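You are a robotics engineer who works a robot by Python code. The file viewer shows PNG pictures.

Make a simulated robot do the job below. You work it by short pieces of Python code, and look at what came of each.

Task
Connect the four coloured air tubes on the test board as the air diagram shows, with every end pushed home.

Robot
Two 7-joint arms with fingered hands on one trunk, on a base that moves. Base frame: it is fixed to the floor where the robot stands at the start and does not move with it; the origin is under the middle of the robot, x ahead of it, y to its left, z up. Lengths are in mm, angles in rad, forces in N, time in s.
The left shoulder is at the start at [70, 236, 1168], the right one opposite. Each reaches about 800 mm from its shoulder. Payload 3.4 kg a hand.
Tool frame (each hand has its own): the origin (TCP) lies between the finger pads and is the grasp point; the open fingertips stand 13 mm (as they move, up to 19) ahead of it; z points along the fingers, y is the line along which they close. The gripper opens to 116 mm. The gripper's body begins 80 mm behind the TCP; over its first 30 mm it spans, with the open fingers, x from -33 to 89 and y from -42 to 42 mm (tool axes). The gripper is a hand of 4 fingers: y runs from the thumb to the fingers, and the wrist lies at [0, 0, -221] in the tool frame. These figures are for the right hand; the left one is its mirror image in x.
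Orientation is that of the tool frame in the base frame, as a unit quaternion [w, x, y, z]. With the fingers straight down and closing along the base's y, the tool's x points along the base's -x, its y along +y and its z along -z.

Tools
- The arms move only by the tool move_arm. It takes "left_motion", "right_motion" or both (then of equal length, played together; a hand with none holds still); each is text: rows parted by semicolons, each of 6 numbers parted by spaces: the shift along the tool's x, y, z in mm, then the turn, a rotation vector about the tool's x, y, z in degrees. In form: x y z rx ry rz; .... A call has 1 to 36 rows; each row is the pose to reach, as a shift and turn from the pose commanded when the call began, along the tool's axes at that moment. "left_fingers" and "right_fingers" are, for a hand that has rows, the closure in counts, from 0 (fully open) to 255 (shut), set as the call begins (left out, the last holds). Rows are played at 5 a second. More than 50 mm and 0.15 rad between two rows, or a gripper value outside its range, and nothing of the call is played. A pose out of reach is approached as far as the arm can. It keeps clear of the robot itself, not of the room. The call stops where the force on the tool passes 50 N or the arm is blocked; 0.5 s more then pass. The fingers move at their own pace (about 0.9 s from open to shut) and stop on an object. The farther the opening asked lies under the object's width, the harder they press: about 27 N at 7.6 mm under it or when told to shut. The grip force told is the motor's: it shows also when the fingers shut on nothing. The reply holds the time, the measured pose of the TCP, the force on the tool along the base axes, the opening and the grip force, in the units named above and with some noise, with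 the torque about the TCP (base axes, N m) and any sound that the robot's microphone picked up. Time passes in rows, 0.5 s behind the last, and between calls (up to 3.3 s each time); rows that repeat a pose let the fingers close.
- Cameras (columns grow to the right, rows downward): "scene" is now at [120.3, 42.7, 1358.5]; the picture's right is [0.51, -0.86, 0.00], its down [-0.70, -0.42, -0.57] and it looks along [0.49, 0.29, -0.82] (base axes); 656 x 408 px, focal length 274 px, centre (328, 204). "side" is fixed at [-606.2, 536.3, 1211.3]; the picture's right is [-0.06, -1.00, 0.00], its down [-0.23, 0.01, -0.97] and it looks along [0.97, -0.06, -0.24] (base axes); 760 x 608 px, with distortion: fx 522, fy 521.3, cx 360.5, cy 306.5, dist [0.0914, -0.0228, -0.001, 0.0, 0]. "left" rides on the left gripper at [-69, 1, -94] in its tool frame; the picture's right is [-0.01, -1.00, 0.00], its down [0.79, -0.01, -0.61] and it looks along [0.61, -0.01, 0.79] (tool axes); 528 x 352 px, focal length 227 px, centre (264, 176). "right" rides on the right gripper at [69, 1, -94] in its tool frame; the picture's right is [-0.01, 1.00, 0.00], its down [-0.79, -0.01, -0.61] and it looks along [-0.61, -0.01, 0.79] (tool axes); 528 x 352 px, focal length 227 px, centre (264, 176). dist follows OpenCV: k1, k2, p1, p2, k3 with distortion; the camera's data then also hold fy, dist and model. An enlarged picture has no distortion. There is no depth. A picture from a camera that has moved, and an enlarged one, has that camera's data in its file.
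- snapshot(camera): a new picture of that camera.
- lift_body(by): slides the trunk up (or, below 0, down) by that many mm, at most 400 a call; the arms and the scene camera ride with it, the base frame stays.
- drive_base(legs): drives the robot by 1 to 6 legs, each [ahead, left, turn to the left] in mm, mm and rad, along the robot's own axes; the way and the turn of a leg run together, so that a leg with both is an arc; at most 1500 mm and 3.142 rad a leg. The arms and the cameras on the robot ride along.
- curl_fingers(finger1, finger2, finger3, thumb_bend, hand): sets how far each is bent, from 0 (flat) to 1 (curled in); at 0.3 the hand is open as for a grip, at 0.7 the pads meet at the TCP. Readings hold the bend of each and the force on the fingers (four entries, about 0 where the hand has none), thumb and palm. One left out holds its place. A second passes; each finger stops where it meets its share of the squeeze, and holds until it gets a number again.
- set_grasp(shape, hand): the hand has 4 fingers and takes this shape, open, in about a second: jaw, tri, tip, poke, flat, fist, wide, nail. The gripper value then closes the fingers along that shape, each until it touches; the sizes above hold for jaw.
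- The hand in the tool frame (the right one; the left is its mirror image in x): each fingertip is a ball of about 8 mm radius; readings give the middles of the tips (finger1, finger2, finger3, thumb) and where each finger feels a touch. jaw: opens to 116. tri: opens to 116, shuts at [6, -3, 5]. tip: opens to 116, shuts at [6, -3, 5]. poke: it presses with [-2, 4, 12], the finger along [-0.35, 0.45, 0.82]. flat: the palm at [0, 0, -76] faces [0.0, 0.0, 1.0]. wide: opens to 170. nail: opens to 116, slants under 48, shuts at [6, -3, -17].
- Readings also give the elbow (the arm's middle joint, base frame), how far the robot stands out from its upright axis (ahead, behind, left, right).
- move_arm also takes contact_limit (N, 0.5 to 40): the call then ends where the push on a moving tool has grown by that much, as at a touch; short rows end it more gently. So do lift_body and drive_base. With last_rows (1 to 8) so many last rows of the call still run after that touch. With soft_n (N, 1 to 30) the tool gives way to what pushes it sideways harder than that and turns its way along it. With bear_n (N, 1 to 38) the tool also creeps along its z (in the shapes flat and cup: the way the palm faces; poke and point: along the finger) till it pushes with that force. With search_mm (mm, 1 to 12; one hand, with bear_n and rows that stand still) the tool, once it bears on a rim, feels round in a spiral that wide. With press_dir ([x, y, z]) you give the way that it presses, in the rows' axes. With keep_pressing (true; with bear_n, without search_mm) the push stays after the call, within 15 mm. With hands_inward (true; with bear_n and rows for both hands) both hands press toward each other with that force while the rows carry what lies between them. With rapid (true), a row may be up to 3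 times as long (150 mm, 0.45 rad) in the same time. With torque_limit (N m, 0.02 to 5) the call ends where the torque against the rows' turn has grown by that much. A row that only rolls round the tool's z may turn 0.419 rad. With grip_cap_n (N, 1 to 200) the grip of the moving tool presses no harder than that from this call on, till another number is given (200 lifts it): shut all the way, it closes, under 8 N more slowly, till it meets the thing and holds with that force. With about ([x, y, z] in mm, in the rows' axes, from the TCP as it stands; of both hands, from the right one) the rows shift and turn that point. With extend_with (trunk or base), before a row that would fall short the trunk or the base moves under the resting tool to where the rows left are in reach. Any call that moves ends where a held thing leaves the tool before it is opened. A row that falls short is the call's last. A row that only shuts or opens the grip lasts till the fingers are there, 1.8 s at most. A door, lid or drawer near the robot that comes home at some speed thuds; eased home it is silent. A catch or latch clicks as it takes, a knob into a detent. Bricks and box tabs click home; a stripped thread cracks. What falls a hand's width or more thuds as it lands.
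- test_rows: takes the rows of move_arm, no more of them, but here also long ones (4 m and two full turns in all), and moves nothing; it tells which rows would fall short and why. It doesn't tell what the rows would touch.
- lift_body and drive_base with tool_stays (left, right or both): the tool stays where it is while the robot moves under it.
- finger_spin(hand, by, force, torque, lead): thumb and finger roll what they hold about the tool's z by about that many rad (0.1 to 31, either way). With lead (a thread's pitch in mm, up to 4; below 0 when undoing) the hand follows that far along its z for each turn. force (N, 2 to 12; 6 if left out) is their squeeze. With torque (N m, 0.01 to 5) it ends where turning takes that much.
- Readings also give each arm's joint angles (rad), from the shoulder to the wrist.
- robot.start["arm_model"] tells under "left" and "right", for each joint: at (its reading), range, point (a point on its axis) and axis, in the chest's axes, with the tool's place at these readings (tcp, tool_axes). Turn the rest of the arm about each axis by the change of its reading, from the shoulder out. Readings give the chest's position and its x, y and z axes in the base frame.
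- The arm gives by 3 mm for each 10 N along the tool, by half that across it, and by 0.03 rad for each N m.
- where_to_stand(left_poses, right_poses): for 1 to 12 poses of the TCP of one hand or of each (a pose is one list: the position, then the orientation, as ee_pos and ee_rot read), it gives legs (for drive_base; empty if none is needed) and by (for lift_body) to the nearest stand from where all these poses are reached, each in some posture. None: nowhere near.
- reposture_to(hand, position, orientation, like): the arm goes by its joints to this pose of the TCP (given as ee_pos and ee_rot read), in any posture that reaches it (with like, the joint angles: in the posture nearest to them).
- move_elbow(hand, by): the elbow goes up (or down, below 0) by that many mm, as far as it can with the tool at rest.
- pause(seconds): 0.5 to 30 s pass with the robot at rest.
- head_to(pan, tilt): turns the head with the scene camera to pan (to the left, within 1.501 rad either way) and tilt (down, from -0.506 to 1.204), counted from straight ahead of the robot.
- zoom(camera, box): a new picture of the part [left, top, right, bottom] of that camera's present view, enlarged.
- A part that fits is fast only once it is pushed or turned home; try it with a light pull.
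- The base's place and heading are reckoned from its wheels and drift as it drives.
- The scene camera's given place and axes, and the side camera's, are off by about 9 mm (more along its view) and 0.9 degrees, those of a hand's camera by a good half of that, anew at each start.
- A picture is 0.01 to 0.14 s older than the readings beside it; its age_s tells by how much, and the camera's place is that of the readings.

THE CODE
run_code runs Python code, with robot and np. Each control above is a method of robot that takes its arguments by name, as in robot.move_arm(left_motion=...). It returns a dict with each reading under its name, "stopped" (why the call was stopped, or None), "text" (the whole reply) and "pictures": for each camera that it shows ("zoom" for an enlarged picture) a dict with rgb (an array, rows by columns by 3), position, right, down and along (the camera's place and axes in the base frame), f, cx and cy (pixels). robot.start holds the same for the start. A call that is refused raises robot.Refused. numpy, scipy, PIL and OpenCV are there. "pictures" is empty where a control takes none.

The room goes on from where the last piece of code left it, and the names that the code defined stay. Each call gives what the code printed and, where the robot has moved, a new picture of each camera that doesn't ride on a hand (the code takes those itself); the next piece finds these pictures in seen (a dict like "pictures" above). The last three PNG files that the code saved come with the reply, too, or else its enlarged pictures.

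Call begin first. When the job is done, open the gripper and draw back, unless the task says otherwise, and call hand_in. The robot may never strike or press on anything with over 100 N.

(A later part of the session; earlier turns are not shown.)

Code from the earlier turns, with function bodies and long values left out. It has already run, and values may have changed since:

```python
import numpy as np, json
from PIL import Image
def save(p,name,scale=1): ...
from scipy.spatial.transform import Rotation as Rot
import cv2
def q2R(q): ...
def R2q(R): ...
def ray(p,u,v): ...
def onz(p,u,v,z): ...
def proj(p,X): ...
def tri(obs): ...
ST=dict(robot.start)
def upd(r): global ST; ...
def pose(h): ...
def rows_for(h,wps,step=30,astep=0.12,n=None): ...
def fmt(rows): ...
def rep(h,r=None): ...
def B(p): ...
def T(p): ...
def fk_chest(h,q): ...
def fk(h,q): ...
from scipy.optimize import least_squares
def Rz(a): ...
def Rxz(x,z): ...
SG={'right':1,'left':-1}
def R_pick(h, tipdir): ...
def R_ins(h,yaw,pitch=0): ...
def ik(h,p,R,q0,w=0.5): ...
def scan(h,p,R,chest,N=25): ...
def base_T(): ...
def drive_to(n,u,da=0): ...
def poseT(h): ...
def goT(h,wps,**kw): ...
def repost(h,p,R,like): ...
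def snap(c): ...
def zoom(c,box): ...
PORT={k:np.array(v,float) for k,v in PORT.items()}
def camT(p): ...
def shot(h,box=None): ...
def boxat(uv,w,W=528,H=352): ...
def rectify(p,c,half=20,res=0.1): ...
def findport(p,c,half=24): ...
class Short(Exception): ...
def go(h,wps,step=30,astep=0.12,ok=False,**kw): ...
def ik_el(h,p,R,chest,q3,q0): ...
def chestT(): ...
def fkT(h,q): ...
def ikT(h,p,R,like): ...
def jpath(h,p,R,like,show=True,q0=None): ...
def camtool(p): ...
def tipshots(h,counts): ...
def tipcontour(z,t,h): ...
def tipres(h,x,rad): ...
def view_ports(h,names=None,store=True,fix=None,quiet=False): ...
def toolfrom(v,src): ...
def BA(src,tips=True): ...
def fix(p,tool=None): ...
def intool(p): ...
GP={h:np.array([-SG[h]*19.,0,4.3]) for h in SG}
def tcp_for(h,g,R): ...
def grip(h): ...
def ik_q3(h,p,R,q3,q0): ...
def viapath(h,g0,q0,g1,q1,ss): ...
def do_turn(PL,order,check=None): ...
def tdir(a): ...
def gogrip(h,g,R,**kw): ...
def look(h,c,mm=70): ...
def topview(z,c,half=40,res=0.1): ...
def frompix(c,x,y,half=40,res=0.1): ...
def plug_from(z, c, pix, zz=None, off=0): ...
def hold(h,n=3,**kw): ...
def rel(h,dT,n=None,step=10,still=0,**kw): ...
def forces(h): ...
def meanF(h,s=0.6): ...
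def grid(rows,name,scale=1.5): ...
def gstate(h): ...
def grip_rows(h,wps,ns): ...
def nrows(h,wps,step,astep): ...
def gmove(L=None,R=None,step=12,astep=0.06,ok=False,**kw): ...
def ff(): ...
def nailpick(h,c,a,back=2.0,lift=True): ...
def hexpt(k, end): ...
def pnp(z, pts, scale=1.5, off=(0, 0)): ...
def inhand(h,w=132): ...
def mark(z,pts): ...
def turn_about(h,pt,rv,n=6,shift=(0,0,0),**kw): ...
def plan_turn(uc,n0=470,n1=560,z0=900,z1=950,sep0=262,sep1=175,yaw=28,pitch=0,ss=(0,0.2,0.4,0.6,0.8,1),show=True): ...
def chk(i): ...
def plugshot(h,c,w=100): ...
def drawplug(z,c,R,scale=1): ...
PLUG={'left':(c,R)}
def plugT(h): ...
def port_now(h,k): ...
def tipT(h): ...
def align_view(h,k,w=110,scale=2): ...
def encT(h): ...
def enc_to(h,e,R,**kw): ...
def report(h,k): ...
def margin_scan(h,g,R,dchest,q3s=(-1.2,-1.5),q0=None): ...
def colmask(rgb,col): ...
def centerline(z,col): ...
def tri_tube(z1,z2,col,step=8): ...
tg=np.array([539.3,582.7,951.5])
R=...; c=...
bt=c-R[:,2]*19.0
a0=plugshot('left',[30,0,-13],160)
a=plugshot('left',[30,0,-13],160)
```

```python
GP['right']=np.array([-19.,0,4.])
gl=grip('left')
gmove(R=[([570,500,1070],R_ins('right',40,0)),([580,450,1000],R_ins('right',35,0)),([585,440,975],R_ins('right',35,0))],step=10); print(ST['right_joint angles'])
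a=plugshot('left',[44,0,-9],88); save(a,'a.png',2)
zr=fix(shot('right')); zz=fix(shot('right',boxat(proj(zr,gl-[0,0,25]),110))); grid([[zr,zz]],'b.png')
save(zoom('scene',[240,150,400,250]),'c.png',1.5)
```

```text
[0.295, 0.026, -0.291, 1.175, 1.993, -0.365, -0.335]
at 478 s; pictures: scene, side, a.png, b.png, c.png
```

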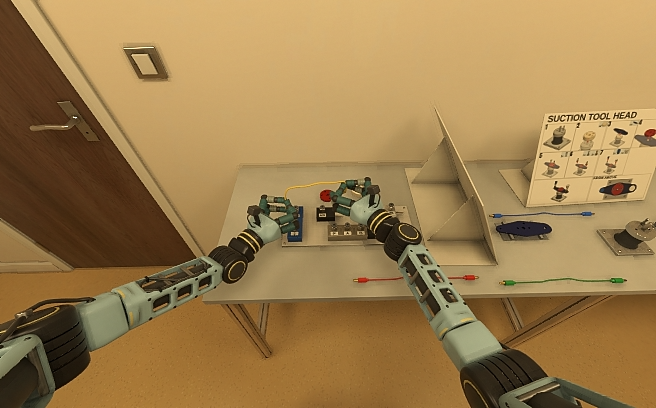

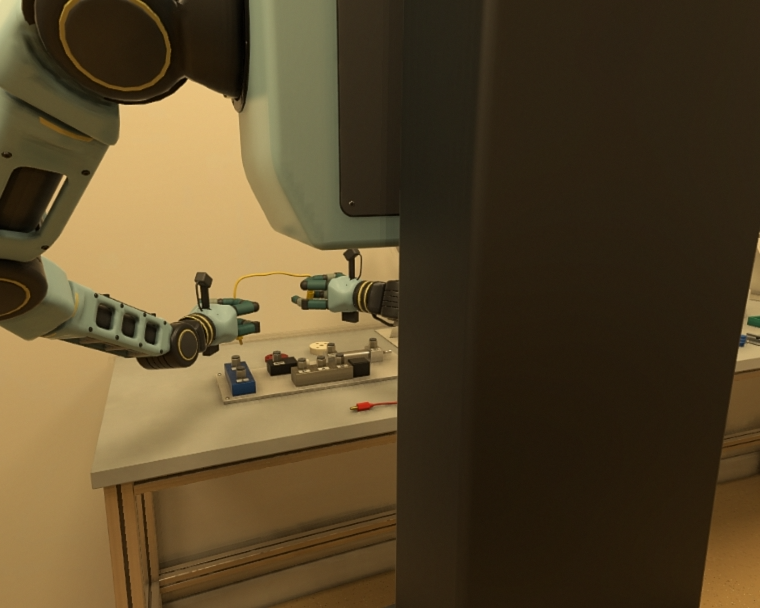

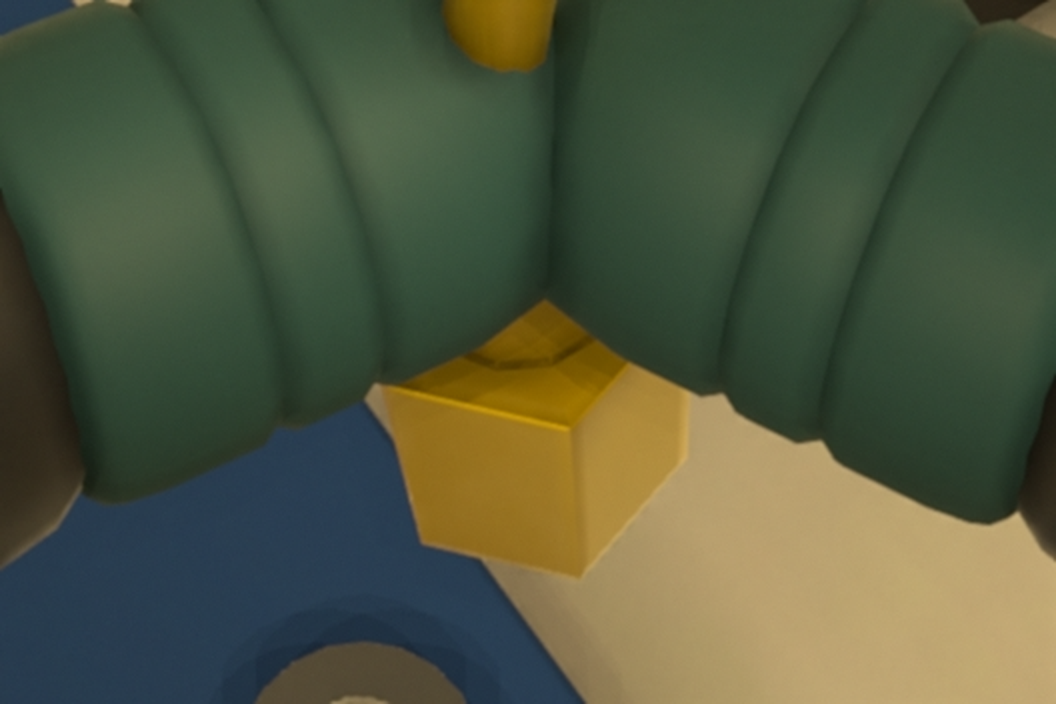

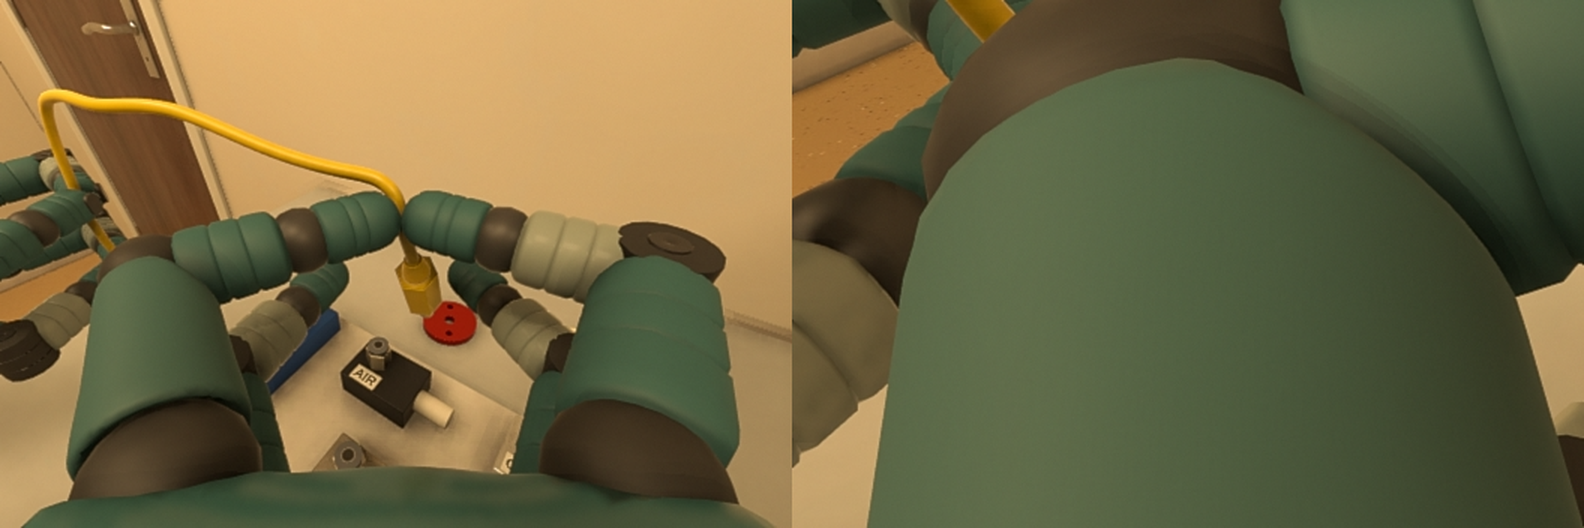

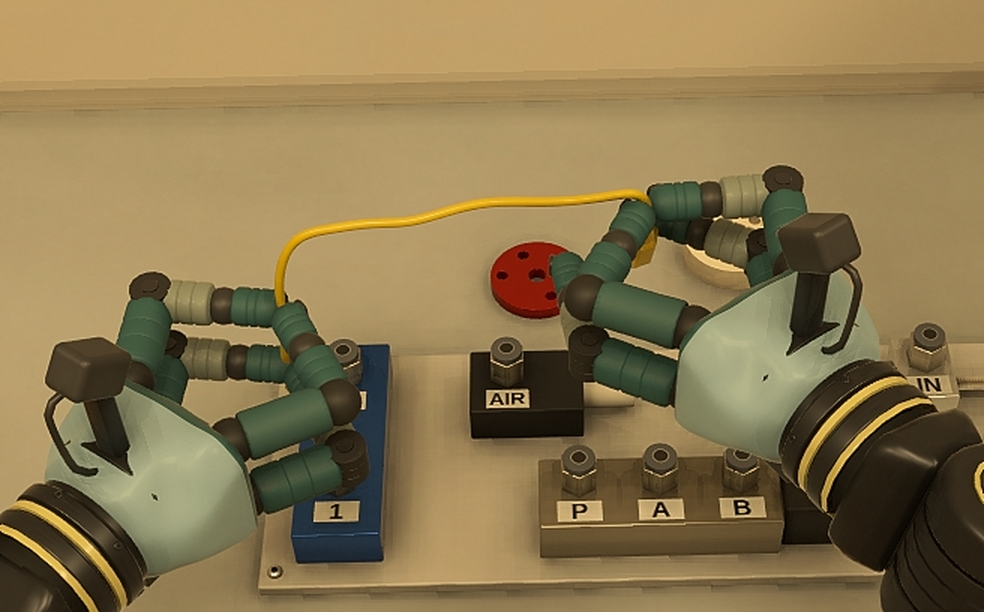

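```python
SOBS=[]
ims=[]
p=shot('side')
for k,c in PORT.items():
    uv=proj(p,c); z=shot('side',boxat(uv,100,760,608)); s,X,uv=findport(z,c+[0,0,0],40); print(k,round(s,2),X-c); SOBS.append((k,s,z,uv))
    v=z['rgb'].copy(); cv2.drawMarker(v,(int(uv[0]),int(uv[1])),(255,0,255),cv2.MARKER_CROSS,8,1); ims.append(v[154:454,180:580])
grid([ims[:4],ims[4:]],'a.png',1)
zs=shot('side',boxat([240,338],60,760,608)); save(zs,'b.png',1.5)
```

```text
1 0.78 [ 16.9 -11.8   0. ]
2 0.85 [ 18.2 -12.6   0. ]
AIR 0.84 [-16.5  12.2   0. ]
P 0.83 [ 17.  -13.7   0. ]
A 0.85 [ 17.3 -14.5   0. ]
B 0.86 [17.  25.5  0. ]
OUT 0.85 [ 1.9 20.   0. ]
IN 0.83 [ 19.5 -18.3   0. ]
at 489 s; pictures: a.png, b.png
```

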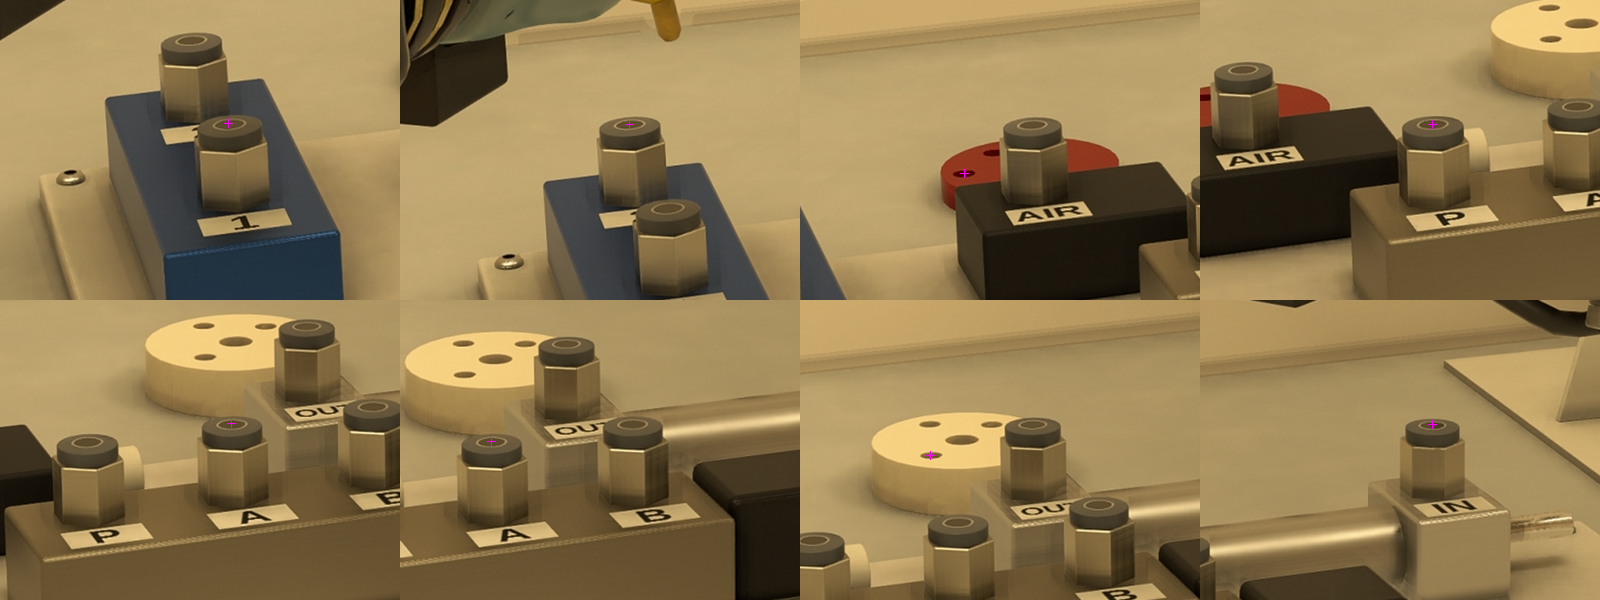

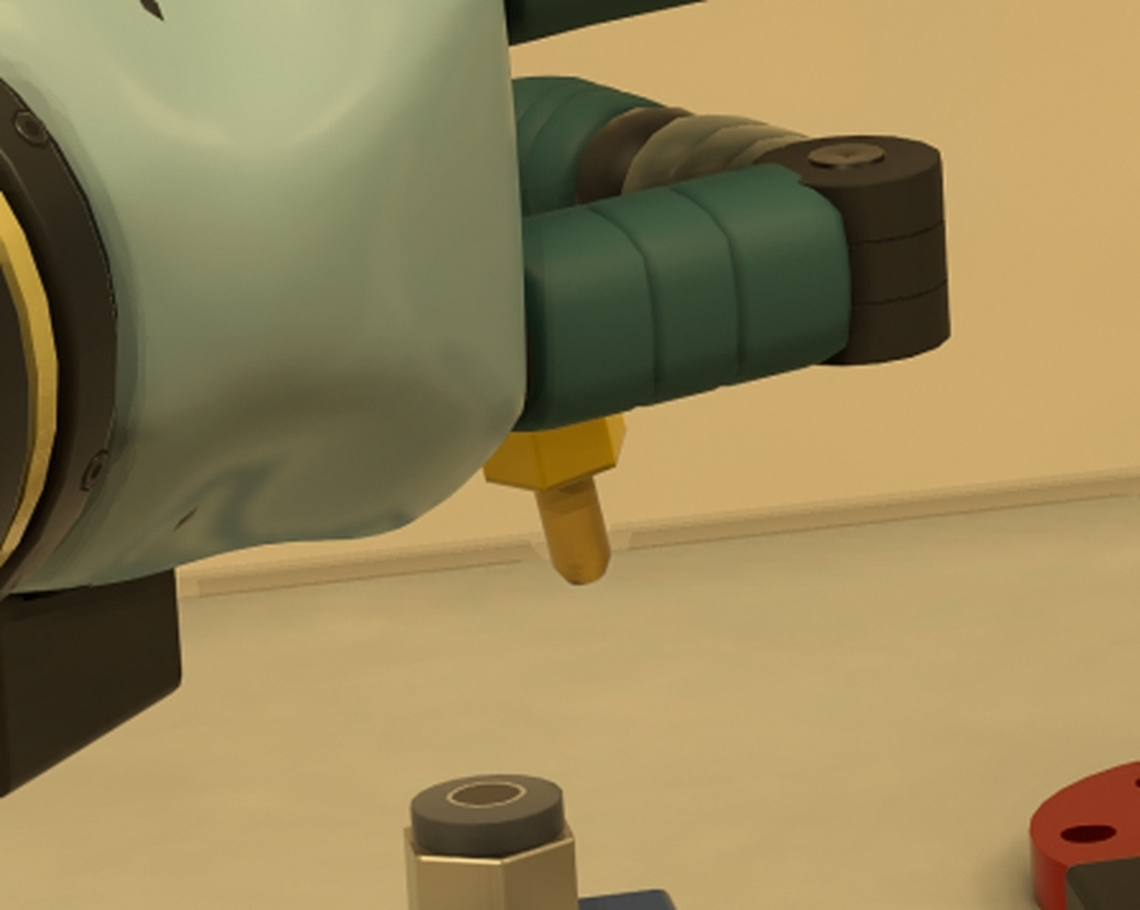

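```python
man={'AIR':(412,279),'B':(413,278.5),'OUT':(412,278.5)}
SO=[(PORT[k].copy(),z,np.array(man.get(k,uv),float)) for k,s,z,uv in SOBS]
def adj(z,x):
    q=dict(z); Rc=np.c_[z['right'],z['down'],z['along']]@Rot.from_rotvec(x[3:]).as_matrix(); q['position']=z['position']+x[:3]; q['right'],q['down'],q['along']=Rc.T; return q
f=lambda x:np.concatenate([(proj(adj(z,x),X)-uv)/1.0 for X,z,uv in SO]+[x[:3]/15,x[3:]/0.02])
s=least_squares(f,np.zeros(6),x_scale=[1,1,1,1e-3,1e-3,1e-3]); SIDE=s.x; print(s.x[:3],np.degrees(s.x[3:]),s.fun[:16].round(1))
def fitplug(obs,c0,R0,prior=None,show=True):
    # obs: list of (cam, point in plug frame, u, v, weight px)
    def un(x): return c0+x[:3],R0@Rot.from_rotvec(x[3:]).as_matrix()
    def f(x):
        c,R=un(x); out=[(proj(z,c+R@X)-[u,v])/w for z,X,u,v,w in obs]
        if prior is not None: out.append(prior(c,R))
        return np.concatenate(out)
    s=least_squares(f,np.zeros(6),x_scale=[1,1,1,.02,.02,.02]); c,R=un(s.x)
    if show: print('fit centre',c,'axis',R[:,2],'res',np.abs(s.fun).max().round(1))
    return c,R
def own(z,pts,scale,off=(0,0),cam=None):
    zz=cam or fix(z); return [(zz,hexpt(k,e),(x-off[0])/scale,(y-off[1])/scale,1.0) for k,e,x,y in pts]
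def init_plug(h,c_tool,zcam):
    t,Rt=poseT(h); ax=Rt@np.array([-SG[h],0,0.]); x=zcam['right']-ax*(ax@zcam['right']); x/=np.linalg.norm(x)
    return t+Rt@np.array(c_tool,float),np.c_[x,np.cross(ax,x),ax]
def store_plug(h,cT,RT_):
    t,Rt=poseT(h); PLUG[h]=(Rt.T@(cT-t),Rt.T@RT_); print('in tool',PLUG[h][0],PLUG[h][1][:,2],'boot top',PLUG[h][0]-19*PLUG[h][1][:,2])
ob=own(a,[(0,1,687,458),(1,1,581,577),(2,1,423,544),(1,-1,570,429),(2,-1,384,388)],2)
c0_,R0_=init_plug('left',[44,0,-10],fix(a))
c1,R1=fitplug(ob,c0_,R0_); print('tip',c1+26*R1[:,2])
zsf=adj(zs,SIDE)
c2,R2=fitplug(ob+[(zsf,np.array([0,0,26.]),584/1.5,579/1.5,3),(zsf,np.array([0,0,11.]),565/1.5,476/1.5,6)],c1,R1); print('tip',c2+26*R2[:,2]); store_plug('left',c2,R2)
grid([[drawplug(zsf,c2,R2)[100:452,100:628],drawplug(fix(a),c2,R2)]],'a.png')
```

```text
[-4.05  0.19 -2.03] [-0.2  -0.53  0.05] [ 0.4  0.2 -0.1  0.1 -0.6 -0.5  0.3 -0.   0.2  0.2 -0.7 -0.4  0.3  0.1  0.3  0.2]
fit centre [542.18 580.39 928.37] axis [ 0.17 -0.2  -0.97] res 1.5
tip [546.66 575.3  903.27]
fit centre [542.04 580.53 928.68] axis [ 0.17 -0.19 -0.97] res 4.2
tip [546.54 575.53 903.57]
in tool [41.88  0.3  -9.9 ] [ 0.97 -0.06  0.25] boot top [ 23.52   1.47 -14.62]
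at 489 s; pictures: a.png
```

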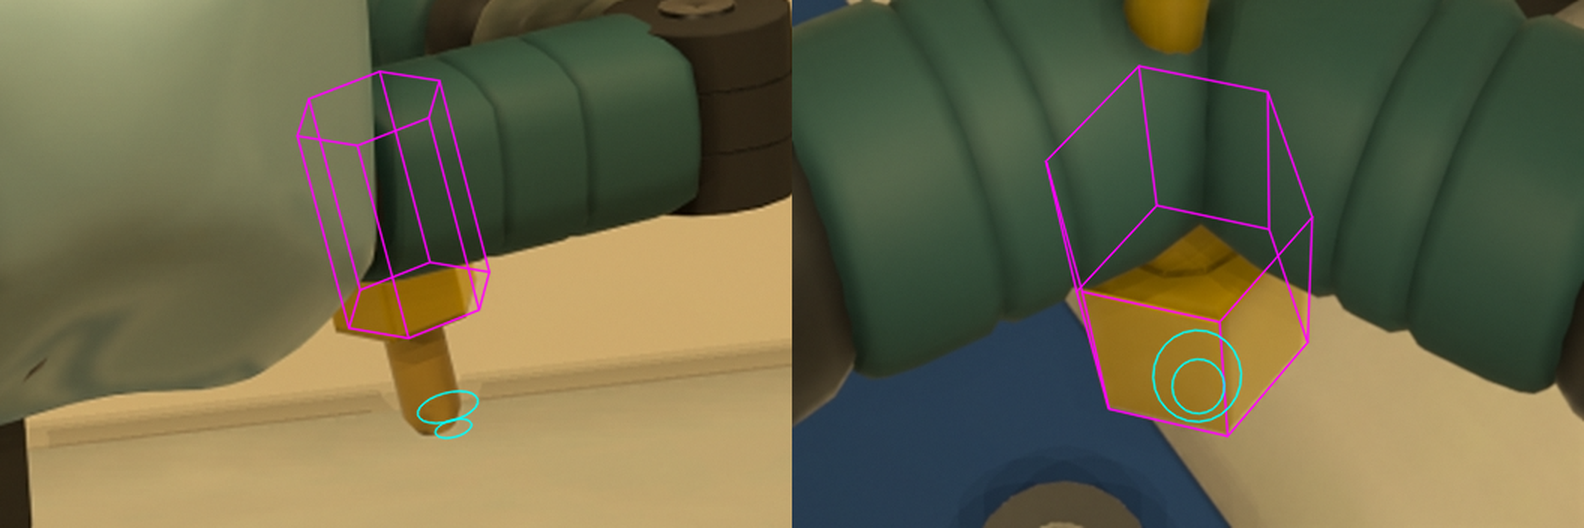

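```python
def upright(h,R=None):
    R=poseT(h)[1] if R is None else R; ax=R@PLUG[h][1][:,2]; v=np.cross(ax,[0,0,-1.]); s=np.linalg.norm(v)
    return Rot.from_rotvec(v/s*np.arcsin(s)).as_matrix()@R
def g_for_tip(h,tip,R):
    c,Rp=PLUG[h]; return np.array(tip,float)-R@(c+26*Rp[:,2]-GP[h])
r=upd(robot.lift_body(by=-85,tool_stays='both')); print(r['stopped'],chestT()[0],grip('left'),grip('right'),ST['left_joint angles'],ST['right_joint angles'],T(ST['right_elbow']))
RL=upright('left',R_ins('left',-35,0)); g=g_for_tip('left',PORT['2']+[0,0,30],RL); print(g,RL[:,2],ikT('left',tcp_for('left',g,RL),RL,ST['left_joint angles']))
gmove(L=[(g,RL)],R=[([605,440,935],R_ins('right',35,0))],step=8); print(ST['left_joint angles'],ST['right_joint angles'],T(ST['right_elbow']))
z,im=align_view('left','2',130); Image.fromarray(im).save('a.png')
zs=shot('side',boxat([238,350],70,760,608)); Image.fromarray(drawplug(adj(zs,SIDE),*plugT('left'))).save('b.png')
print(port_now('left','2'),tipT('left'))
```

```text
None [ -63.18  470.5  1230.6 ] [538.15 583.98 951.25] [585.03 442.18 976.17] [0.637, 0.775, -1.14, 1.585, 1.408, 0.295, 1.107] [0.56, 0.473, -0.873, 1.487, 2.131, 0.091, 0.152] [ 155.97  129.91 1023.9 ]
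[632.81 575.94 932.42] [ 0.8  -0.55 -0.25] (array([ 0.79,  0.46, -0.97,  1.12,  1.67, -0.16,  0.7 ]), 0.004130359790013377)
[1.11, 0.545, -1.553, 1.114, 1.321, 0.122, 1.492] [0.393, 0.14, -0.436, 1.244, 1.939, -0.243, -0.093] [131.81 213.15 989.9 ]
(0.9108935594558716, array([630.8 , 579.79, 853.55])) (array([632.29, 578.61, 882.94]), array([-0.  , -0.01, -1.  ]))
at 497 s; pictures: scene, side, a.png, b.png
```

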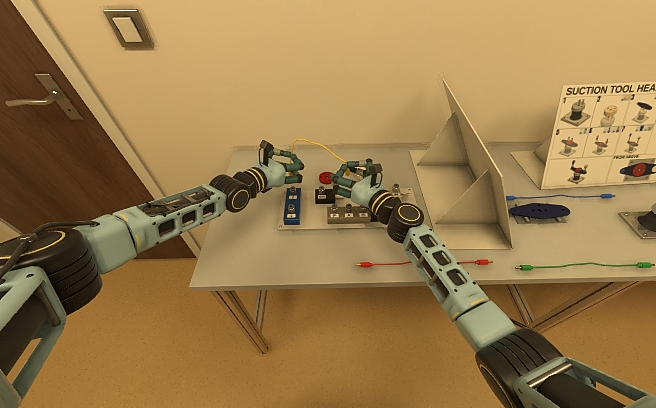

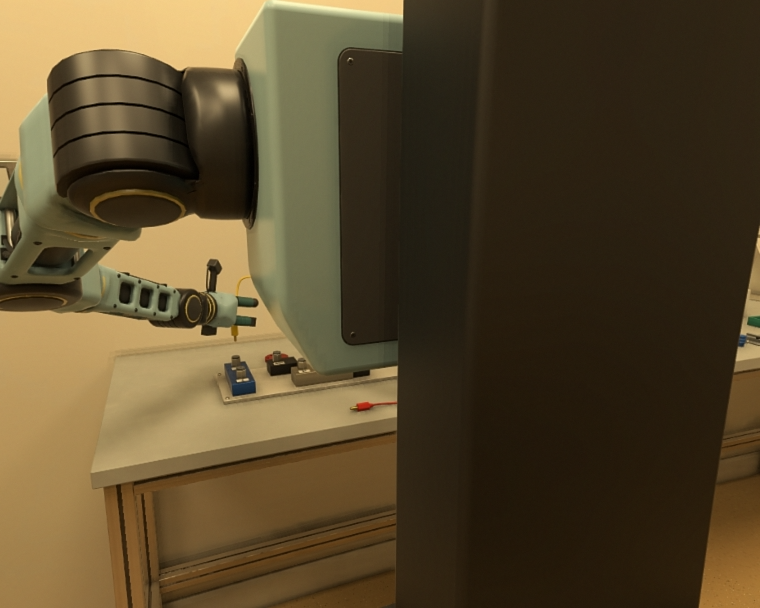

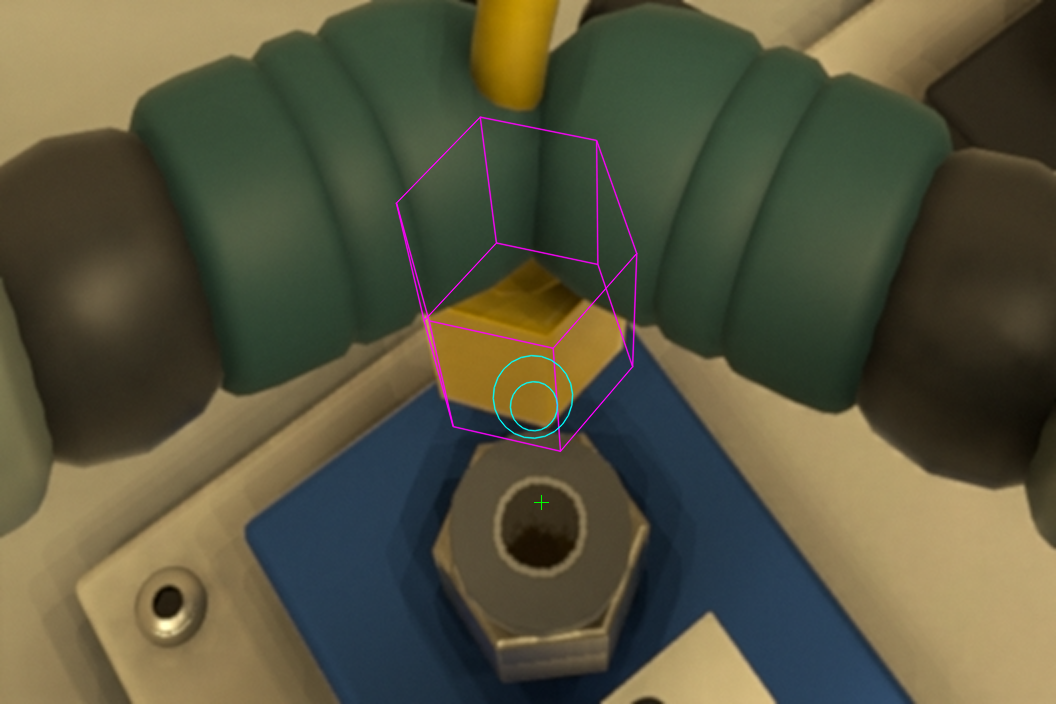

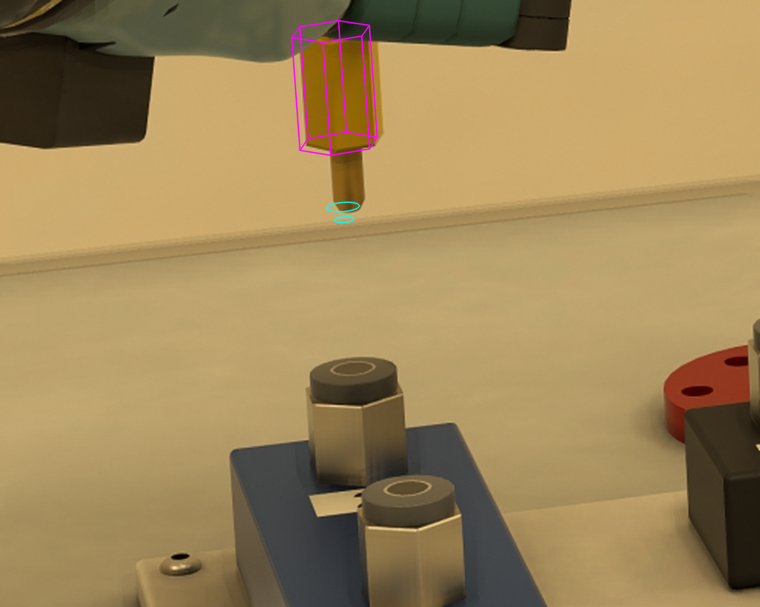

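```python
def refit(h,z,pts,scale=2,extra=(),wb=0.5):
    c0_,R0_=plugT(h); bt=c0_-19*R0_[:,2]
    c1,R1=fitplug(own(z,pts,scale)+list(extra),c0_,R0_,prior=lambda c,R:(c-19*R[:,2]-bt)/wb); store_plug(h,c1,R1)
refit('left',z,[(0,1,626,347),(1,1,549,428),(2,1,441,398),(1,-1,549,339),(2,-1,424,318)])
print(tipT('left'))
Image.fromarray(drawplug(adj(zs,SIDE),*plugT('left'))).save('c.png')
def over(h,k,dz,up=True,**kw):
    s,X=port_now(h,k); print('port',round(s,2),X)
    if s<0.8: X=PORT[k]
    R=upright(h) if up else poseT(h)[1]
    gmove(**{h[0].upper():[(g_for_tip(h,X+[0,0,dz],R),R)]},step=5,astep=0.03,**kw)
over('left','2',10)
z,im=align_view('left','2',110); Image.fromarray(im).save('a.png')
zs=shot('side',boxat([238,350],70,760,608)); Image.fromarray(drawplug(adj(zs,SIDE),*plugT('left'))).save('b.png')
print(port_now('left','2'),tipT('left'))
```

```text
fit centre [633.37 578.52 909.1 ] axis [ 0.05 -0.02 -1.  ] res 2.5
in tool [41.51  0.67 -9.  ] [ 0.95 -0.04  0.3 ] boot top [ 23.41   1.47 -14.74]
(array([634.76, 577.9 , 883.14]), array([ 0.05, -0.02, -1.  ]))
port 0.91 [630.8  579.79 853.55]
(0.35030972957611084, array([629.8 , 581.79, 853.55])) (array([630.91, 578.74, 865.11]), array([ 0.01, -0.  , -1.  ]))
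at 500 s; pictures: scene, side, c.png, a.png, b.png
```

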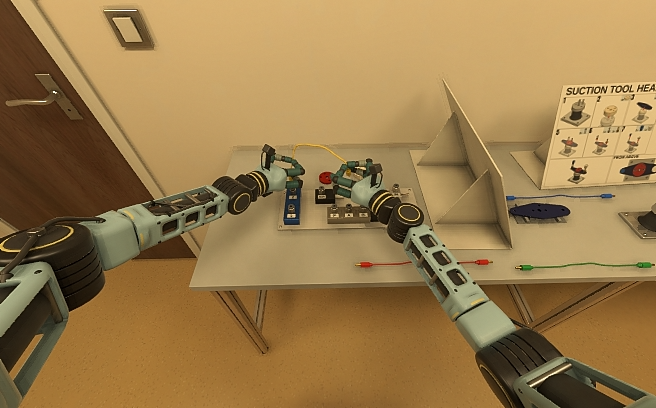

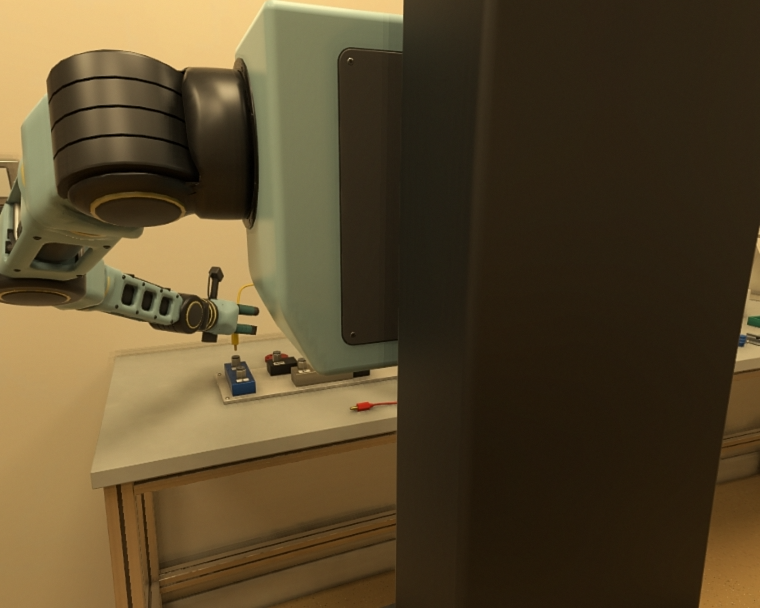

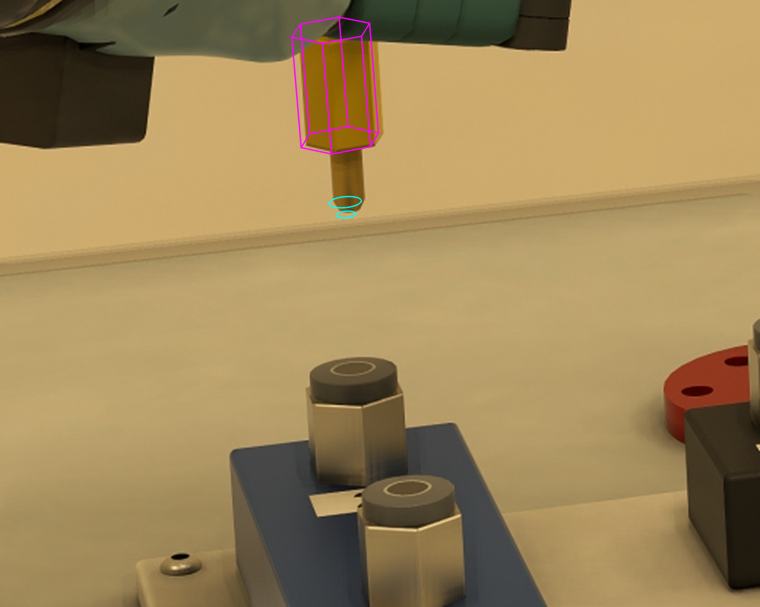

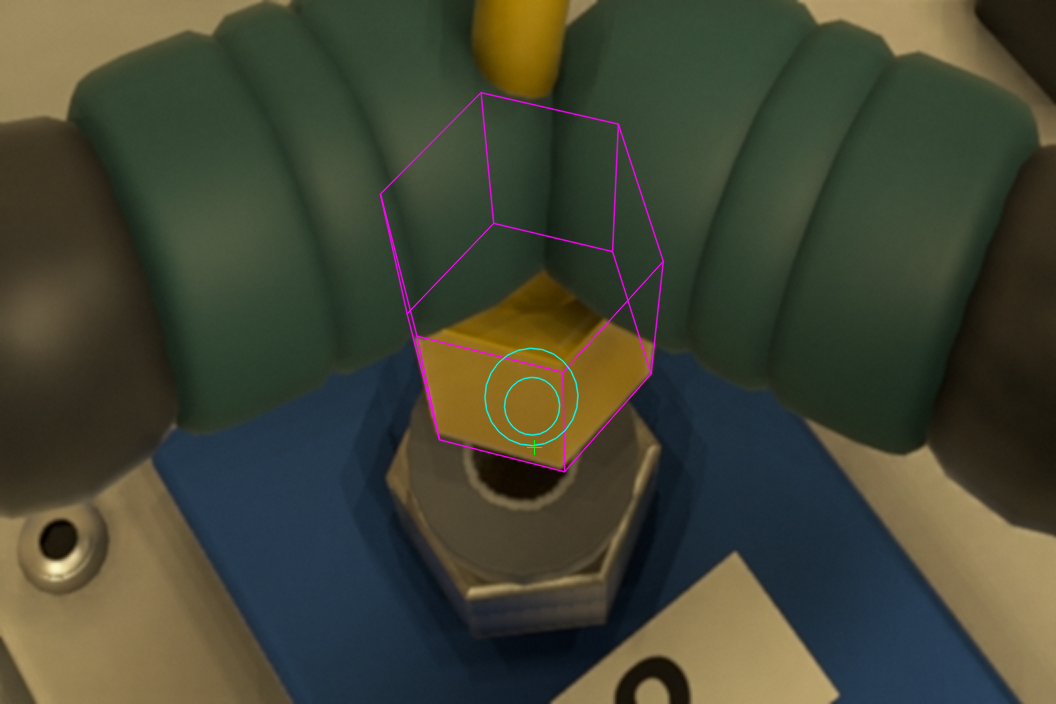

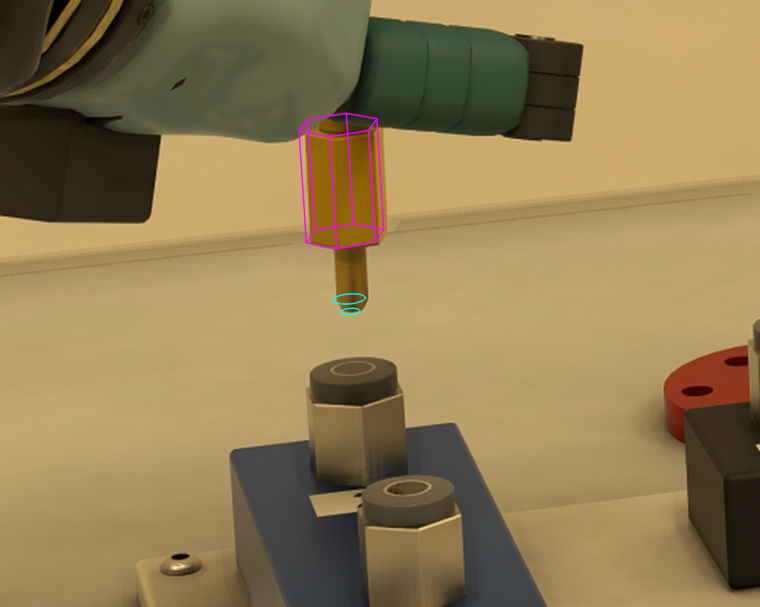

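```python
def landing_err(h,k,z,uv,scale=2):
    X=onz(fix(z),uv[0]/scale,uv[1]/scale,PORT[k][2]); tip,ax=tipT(h); d=X-tip; print('err',d); return d
d=landing_err('left','2',z,(522,455))
rel('left',[d[0]*0.7,d[1]*0.7,-7],n=4)
r=rel('left',[0,0,-12],n=16,contact_limit=3); print(r['stopped'],tipT('left')[0]-PORT['2'],meanF('left'))
z,im=align_view('left','2',110); Image.fromarray(im).save('a.png')
zs=shot('side',boxat([238,350],70,760,608)); save(zs,'b.png')
```

```text
err [  0.13   0.99 -11.56]
stopped in row 16 (left hand): the force on the tool changed by as much as was asked; the commanded pose now lies on the row's line, as far along as the tool got [-0.81 -0.29 -5.  ] [0.17 0.04 0.88]
at 509 s; pictures: scene, side, a.png, b.png
```

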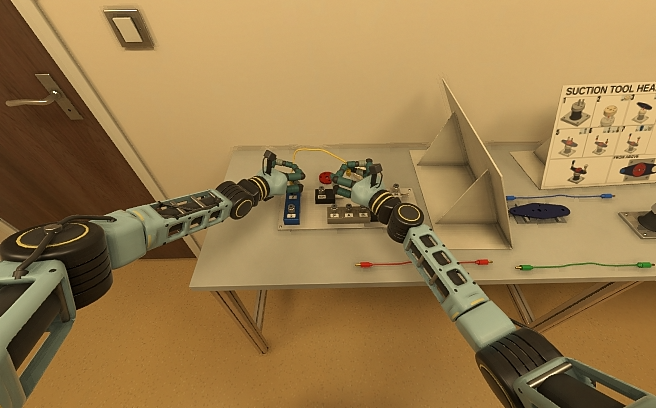

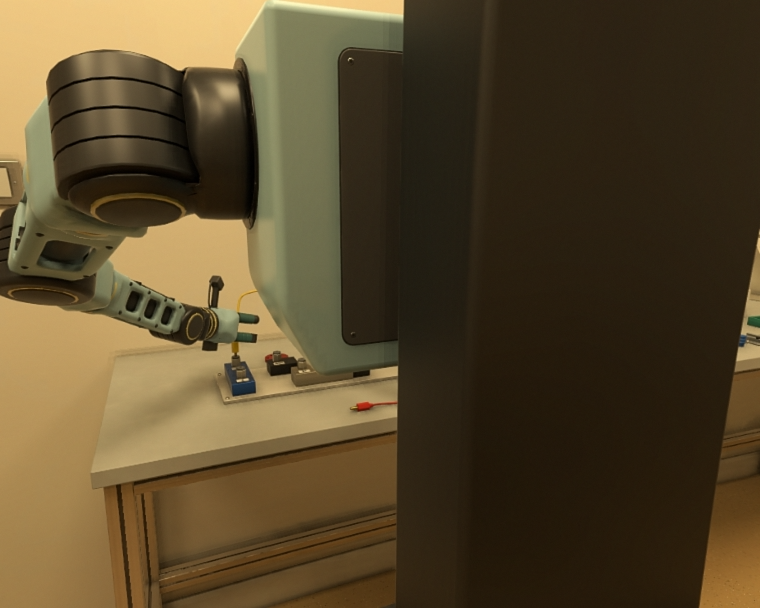

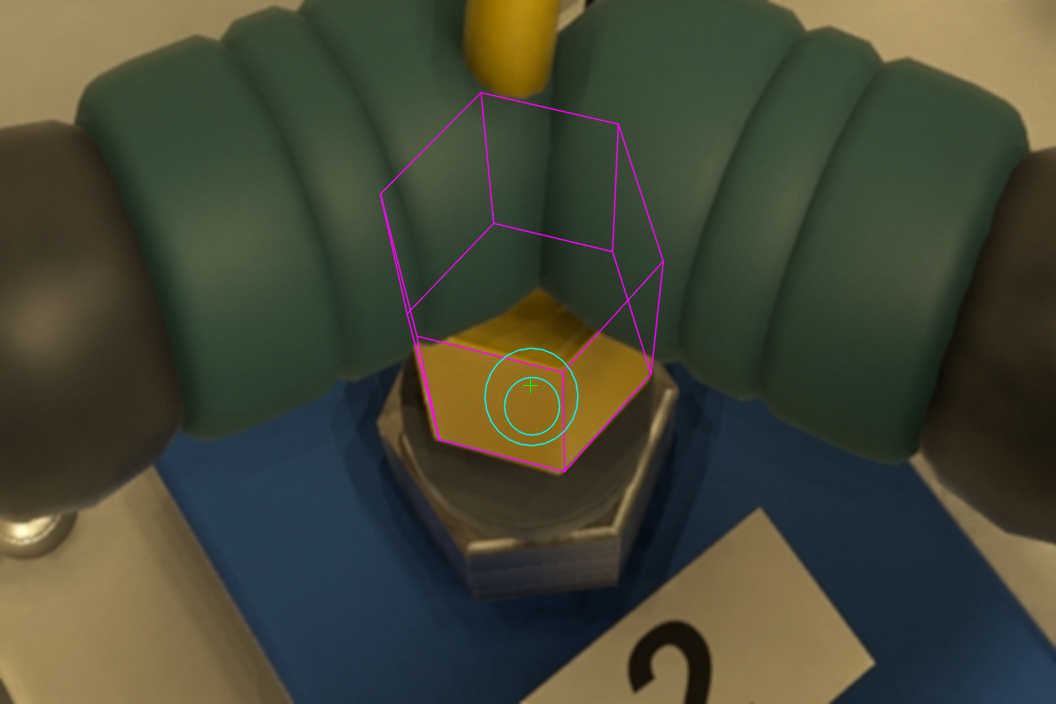

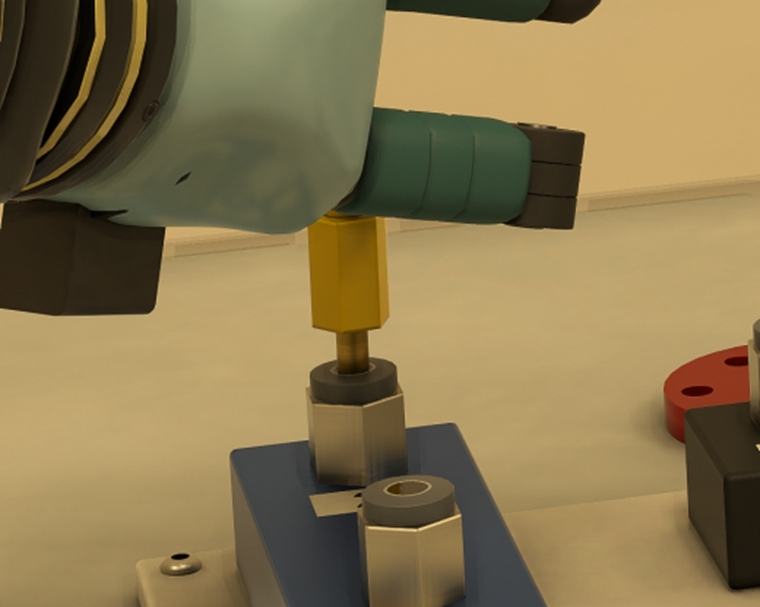

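```python
def sounds(r): return [l for l in r['text'].split('\n') if any(w in l.lower() for w in('sound','click','heard','thud','microphone'))]
ims=[]
for i in range(6):
    r=rel('left',[0,0,-1.5],n=2,still=2,contact_limit=20)
    print(i,r['stopped'],(tipT('left')[0]-PORT['2']).round(1),'F',T(ST['left_mean force']),ST['left_finger forces'][:4],ST['left_fingertips'][1:3],sounds(r))
    ims.append(shot('side',boxat([238,350],70,760,608))['rgb'][120:500,220:480])
    if r['stopped'] or T(ST['left_mean force'])[2]>22: break
grid([ims],'a.png',1)
```

```text
0 None [-1.6  0.2 -6.1] F [-0.27 -0.01  2.97] [0.1, 0.1, 0.0, 0.1] [[18.7, 5.5, -16.9], [18.8, -6.6, -17.9]] []
1 None [-0.8  0.3 -7.1] F [-0.23  0.27  4.28] [0.0, 0.1, 0.0, 0.0] [[18.7, 5.5, -16.9], [19.2, -4.1, -17.9]] []
2 None [-0.9 -0.3 -9.2] F [-0.26  0.18  3.19] [0.0, 0.0, 0.0, 0.0] [[18.7, 5.5, -16.9], [19.2, -4.1, -17.9]] []
3 None [ -1.   -0.1 -10.9] F [0.49 0.13 4.6 ] [0.0, 0.0, 0.0, 0.0] [[18.7, 5.5, -16.9], [19.2, -4.1, -17.9]] []
4 None [ 0.  -1.  -9.7] F [-0.11  0.25  6.3 ] [0.1, 0.0, 0.0, 0.0] [[18.7, 5.5, -16.9], [19.2, -4.1, -17.9]] []
5 None [  0.   -0.1 -12.4] F [-0.12  0.42  8.35] [0.2, 0.0, 0.0, 0.1] [[18.7, 5.5, -16.9], [19.2, -4.1, -17.9]] []
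at 517 s; pictures: scene, side, a.png
```

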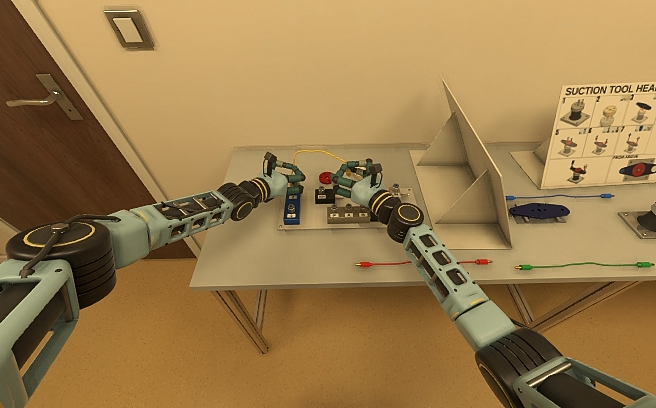

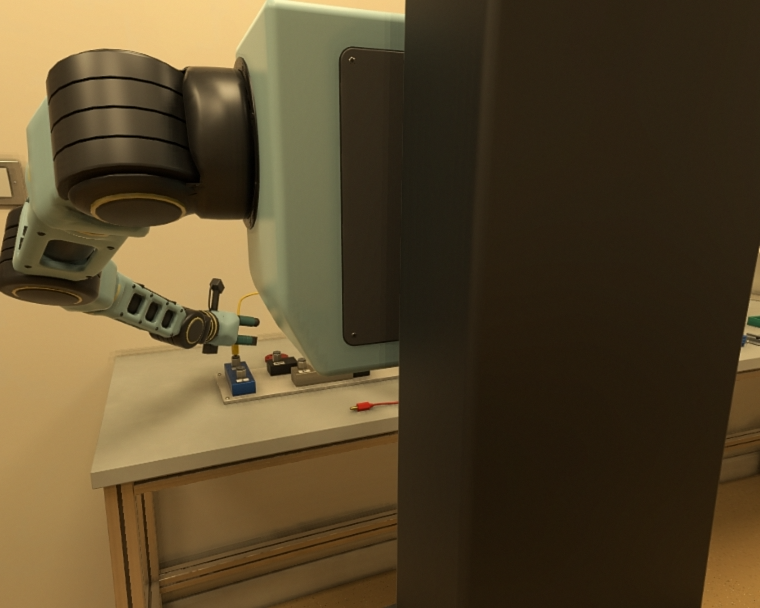

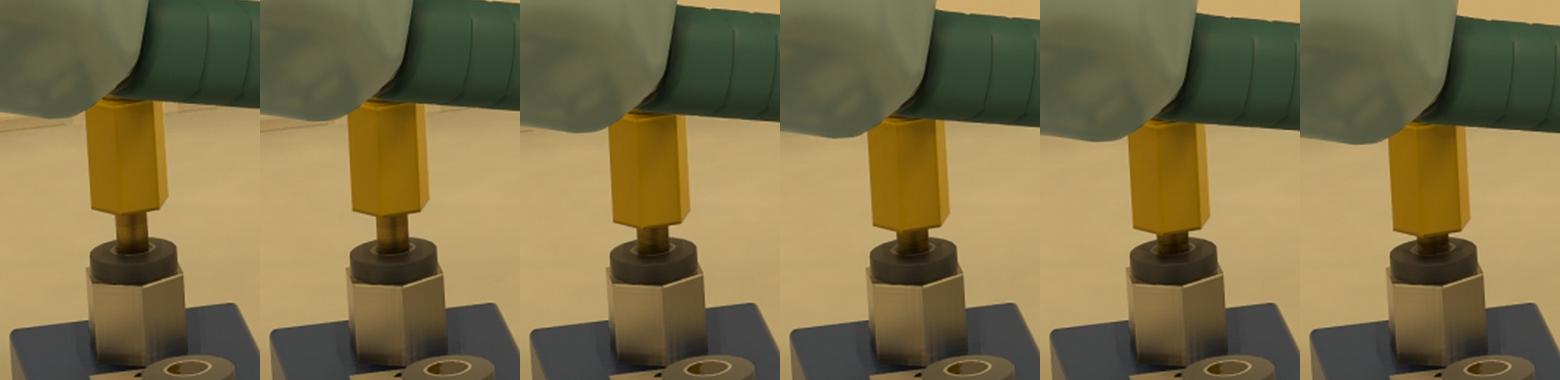

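```python
ims=[]
for i in range(6):
    r=rel('left',[0,0,-1.5],n=2,still=2,contact_limit=20)
    print(i,r['stopped'],(tipT('left')[0]-PORT['2']).round(1),'F',T(ST['left_mean force']),ST['left_finger forces'][:4],ST['left_fingertips'][1:3],sounds(r))
    ims.append(shot('side',boxat([238,350],70,760,608))['rgb'][120:500,220:480])
    if r['stopped'] or T(ST['left_mean force'])[2]>20: break
grid([ims],'a.png',1)
```

```text
0 None [ -1.2  -0.1 -11.8] F [ 0.23 -0.18 10.44] [0.0, 0.0, 0.0, 0.0] [[18.7, 5.5, -16.9], [19.2, -4.1, -17.9]] []
1 None [ -0.   -1.8 -14.6] F [ 0.61  0.58 11.13] [0.0, 0.0, 0.0, 0.0] [[18.7, 5.5, -16.9], [19.2, -4.1, -17.9]] ['heard: snap']
2 None [ -0.3  -1.3 -15.1] F [0.67 0.27 9.23] [0.1, 0.0, 0.0, 0.0] [[18.7, 5.5, -16.9], [19.2, -4.1, -17.9]] []
3 None [ -1.4  -1.5 -15.8] F [ 0.74  0.69 10.82] [0.0, 0.0, 0.0, 0.0] [[18.7, 5.5, -16.9], [19.2, -4.1, -17.9]] []
4 None [  0.2  -0.7 -16.9] F [ 0.69  1.05 12.31] [0.0, 0.1, 0.0, 0.0] [[18.7, 5.5, -16.9], [19.2, -4.1, -17.9]] []
5 None [  0.2  -0.9 -17.1] F [ 1.06  1.69 14.63] [0.0, 0.0, 0.0, 0.0] [[18.7, 5.5, -16.9], [19.2, -4.1, -17.9]] []
at 523 s; pictures: scene, side, a.png
```

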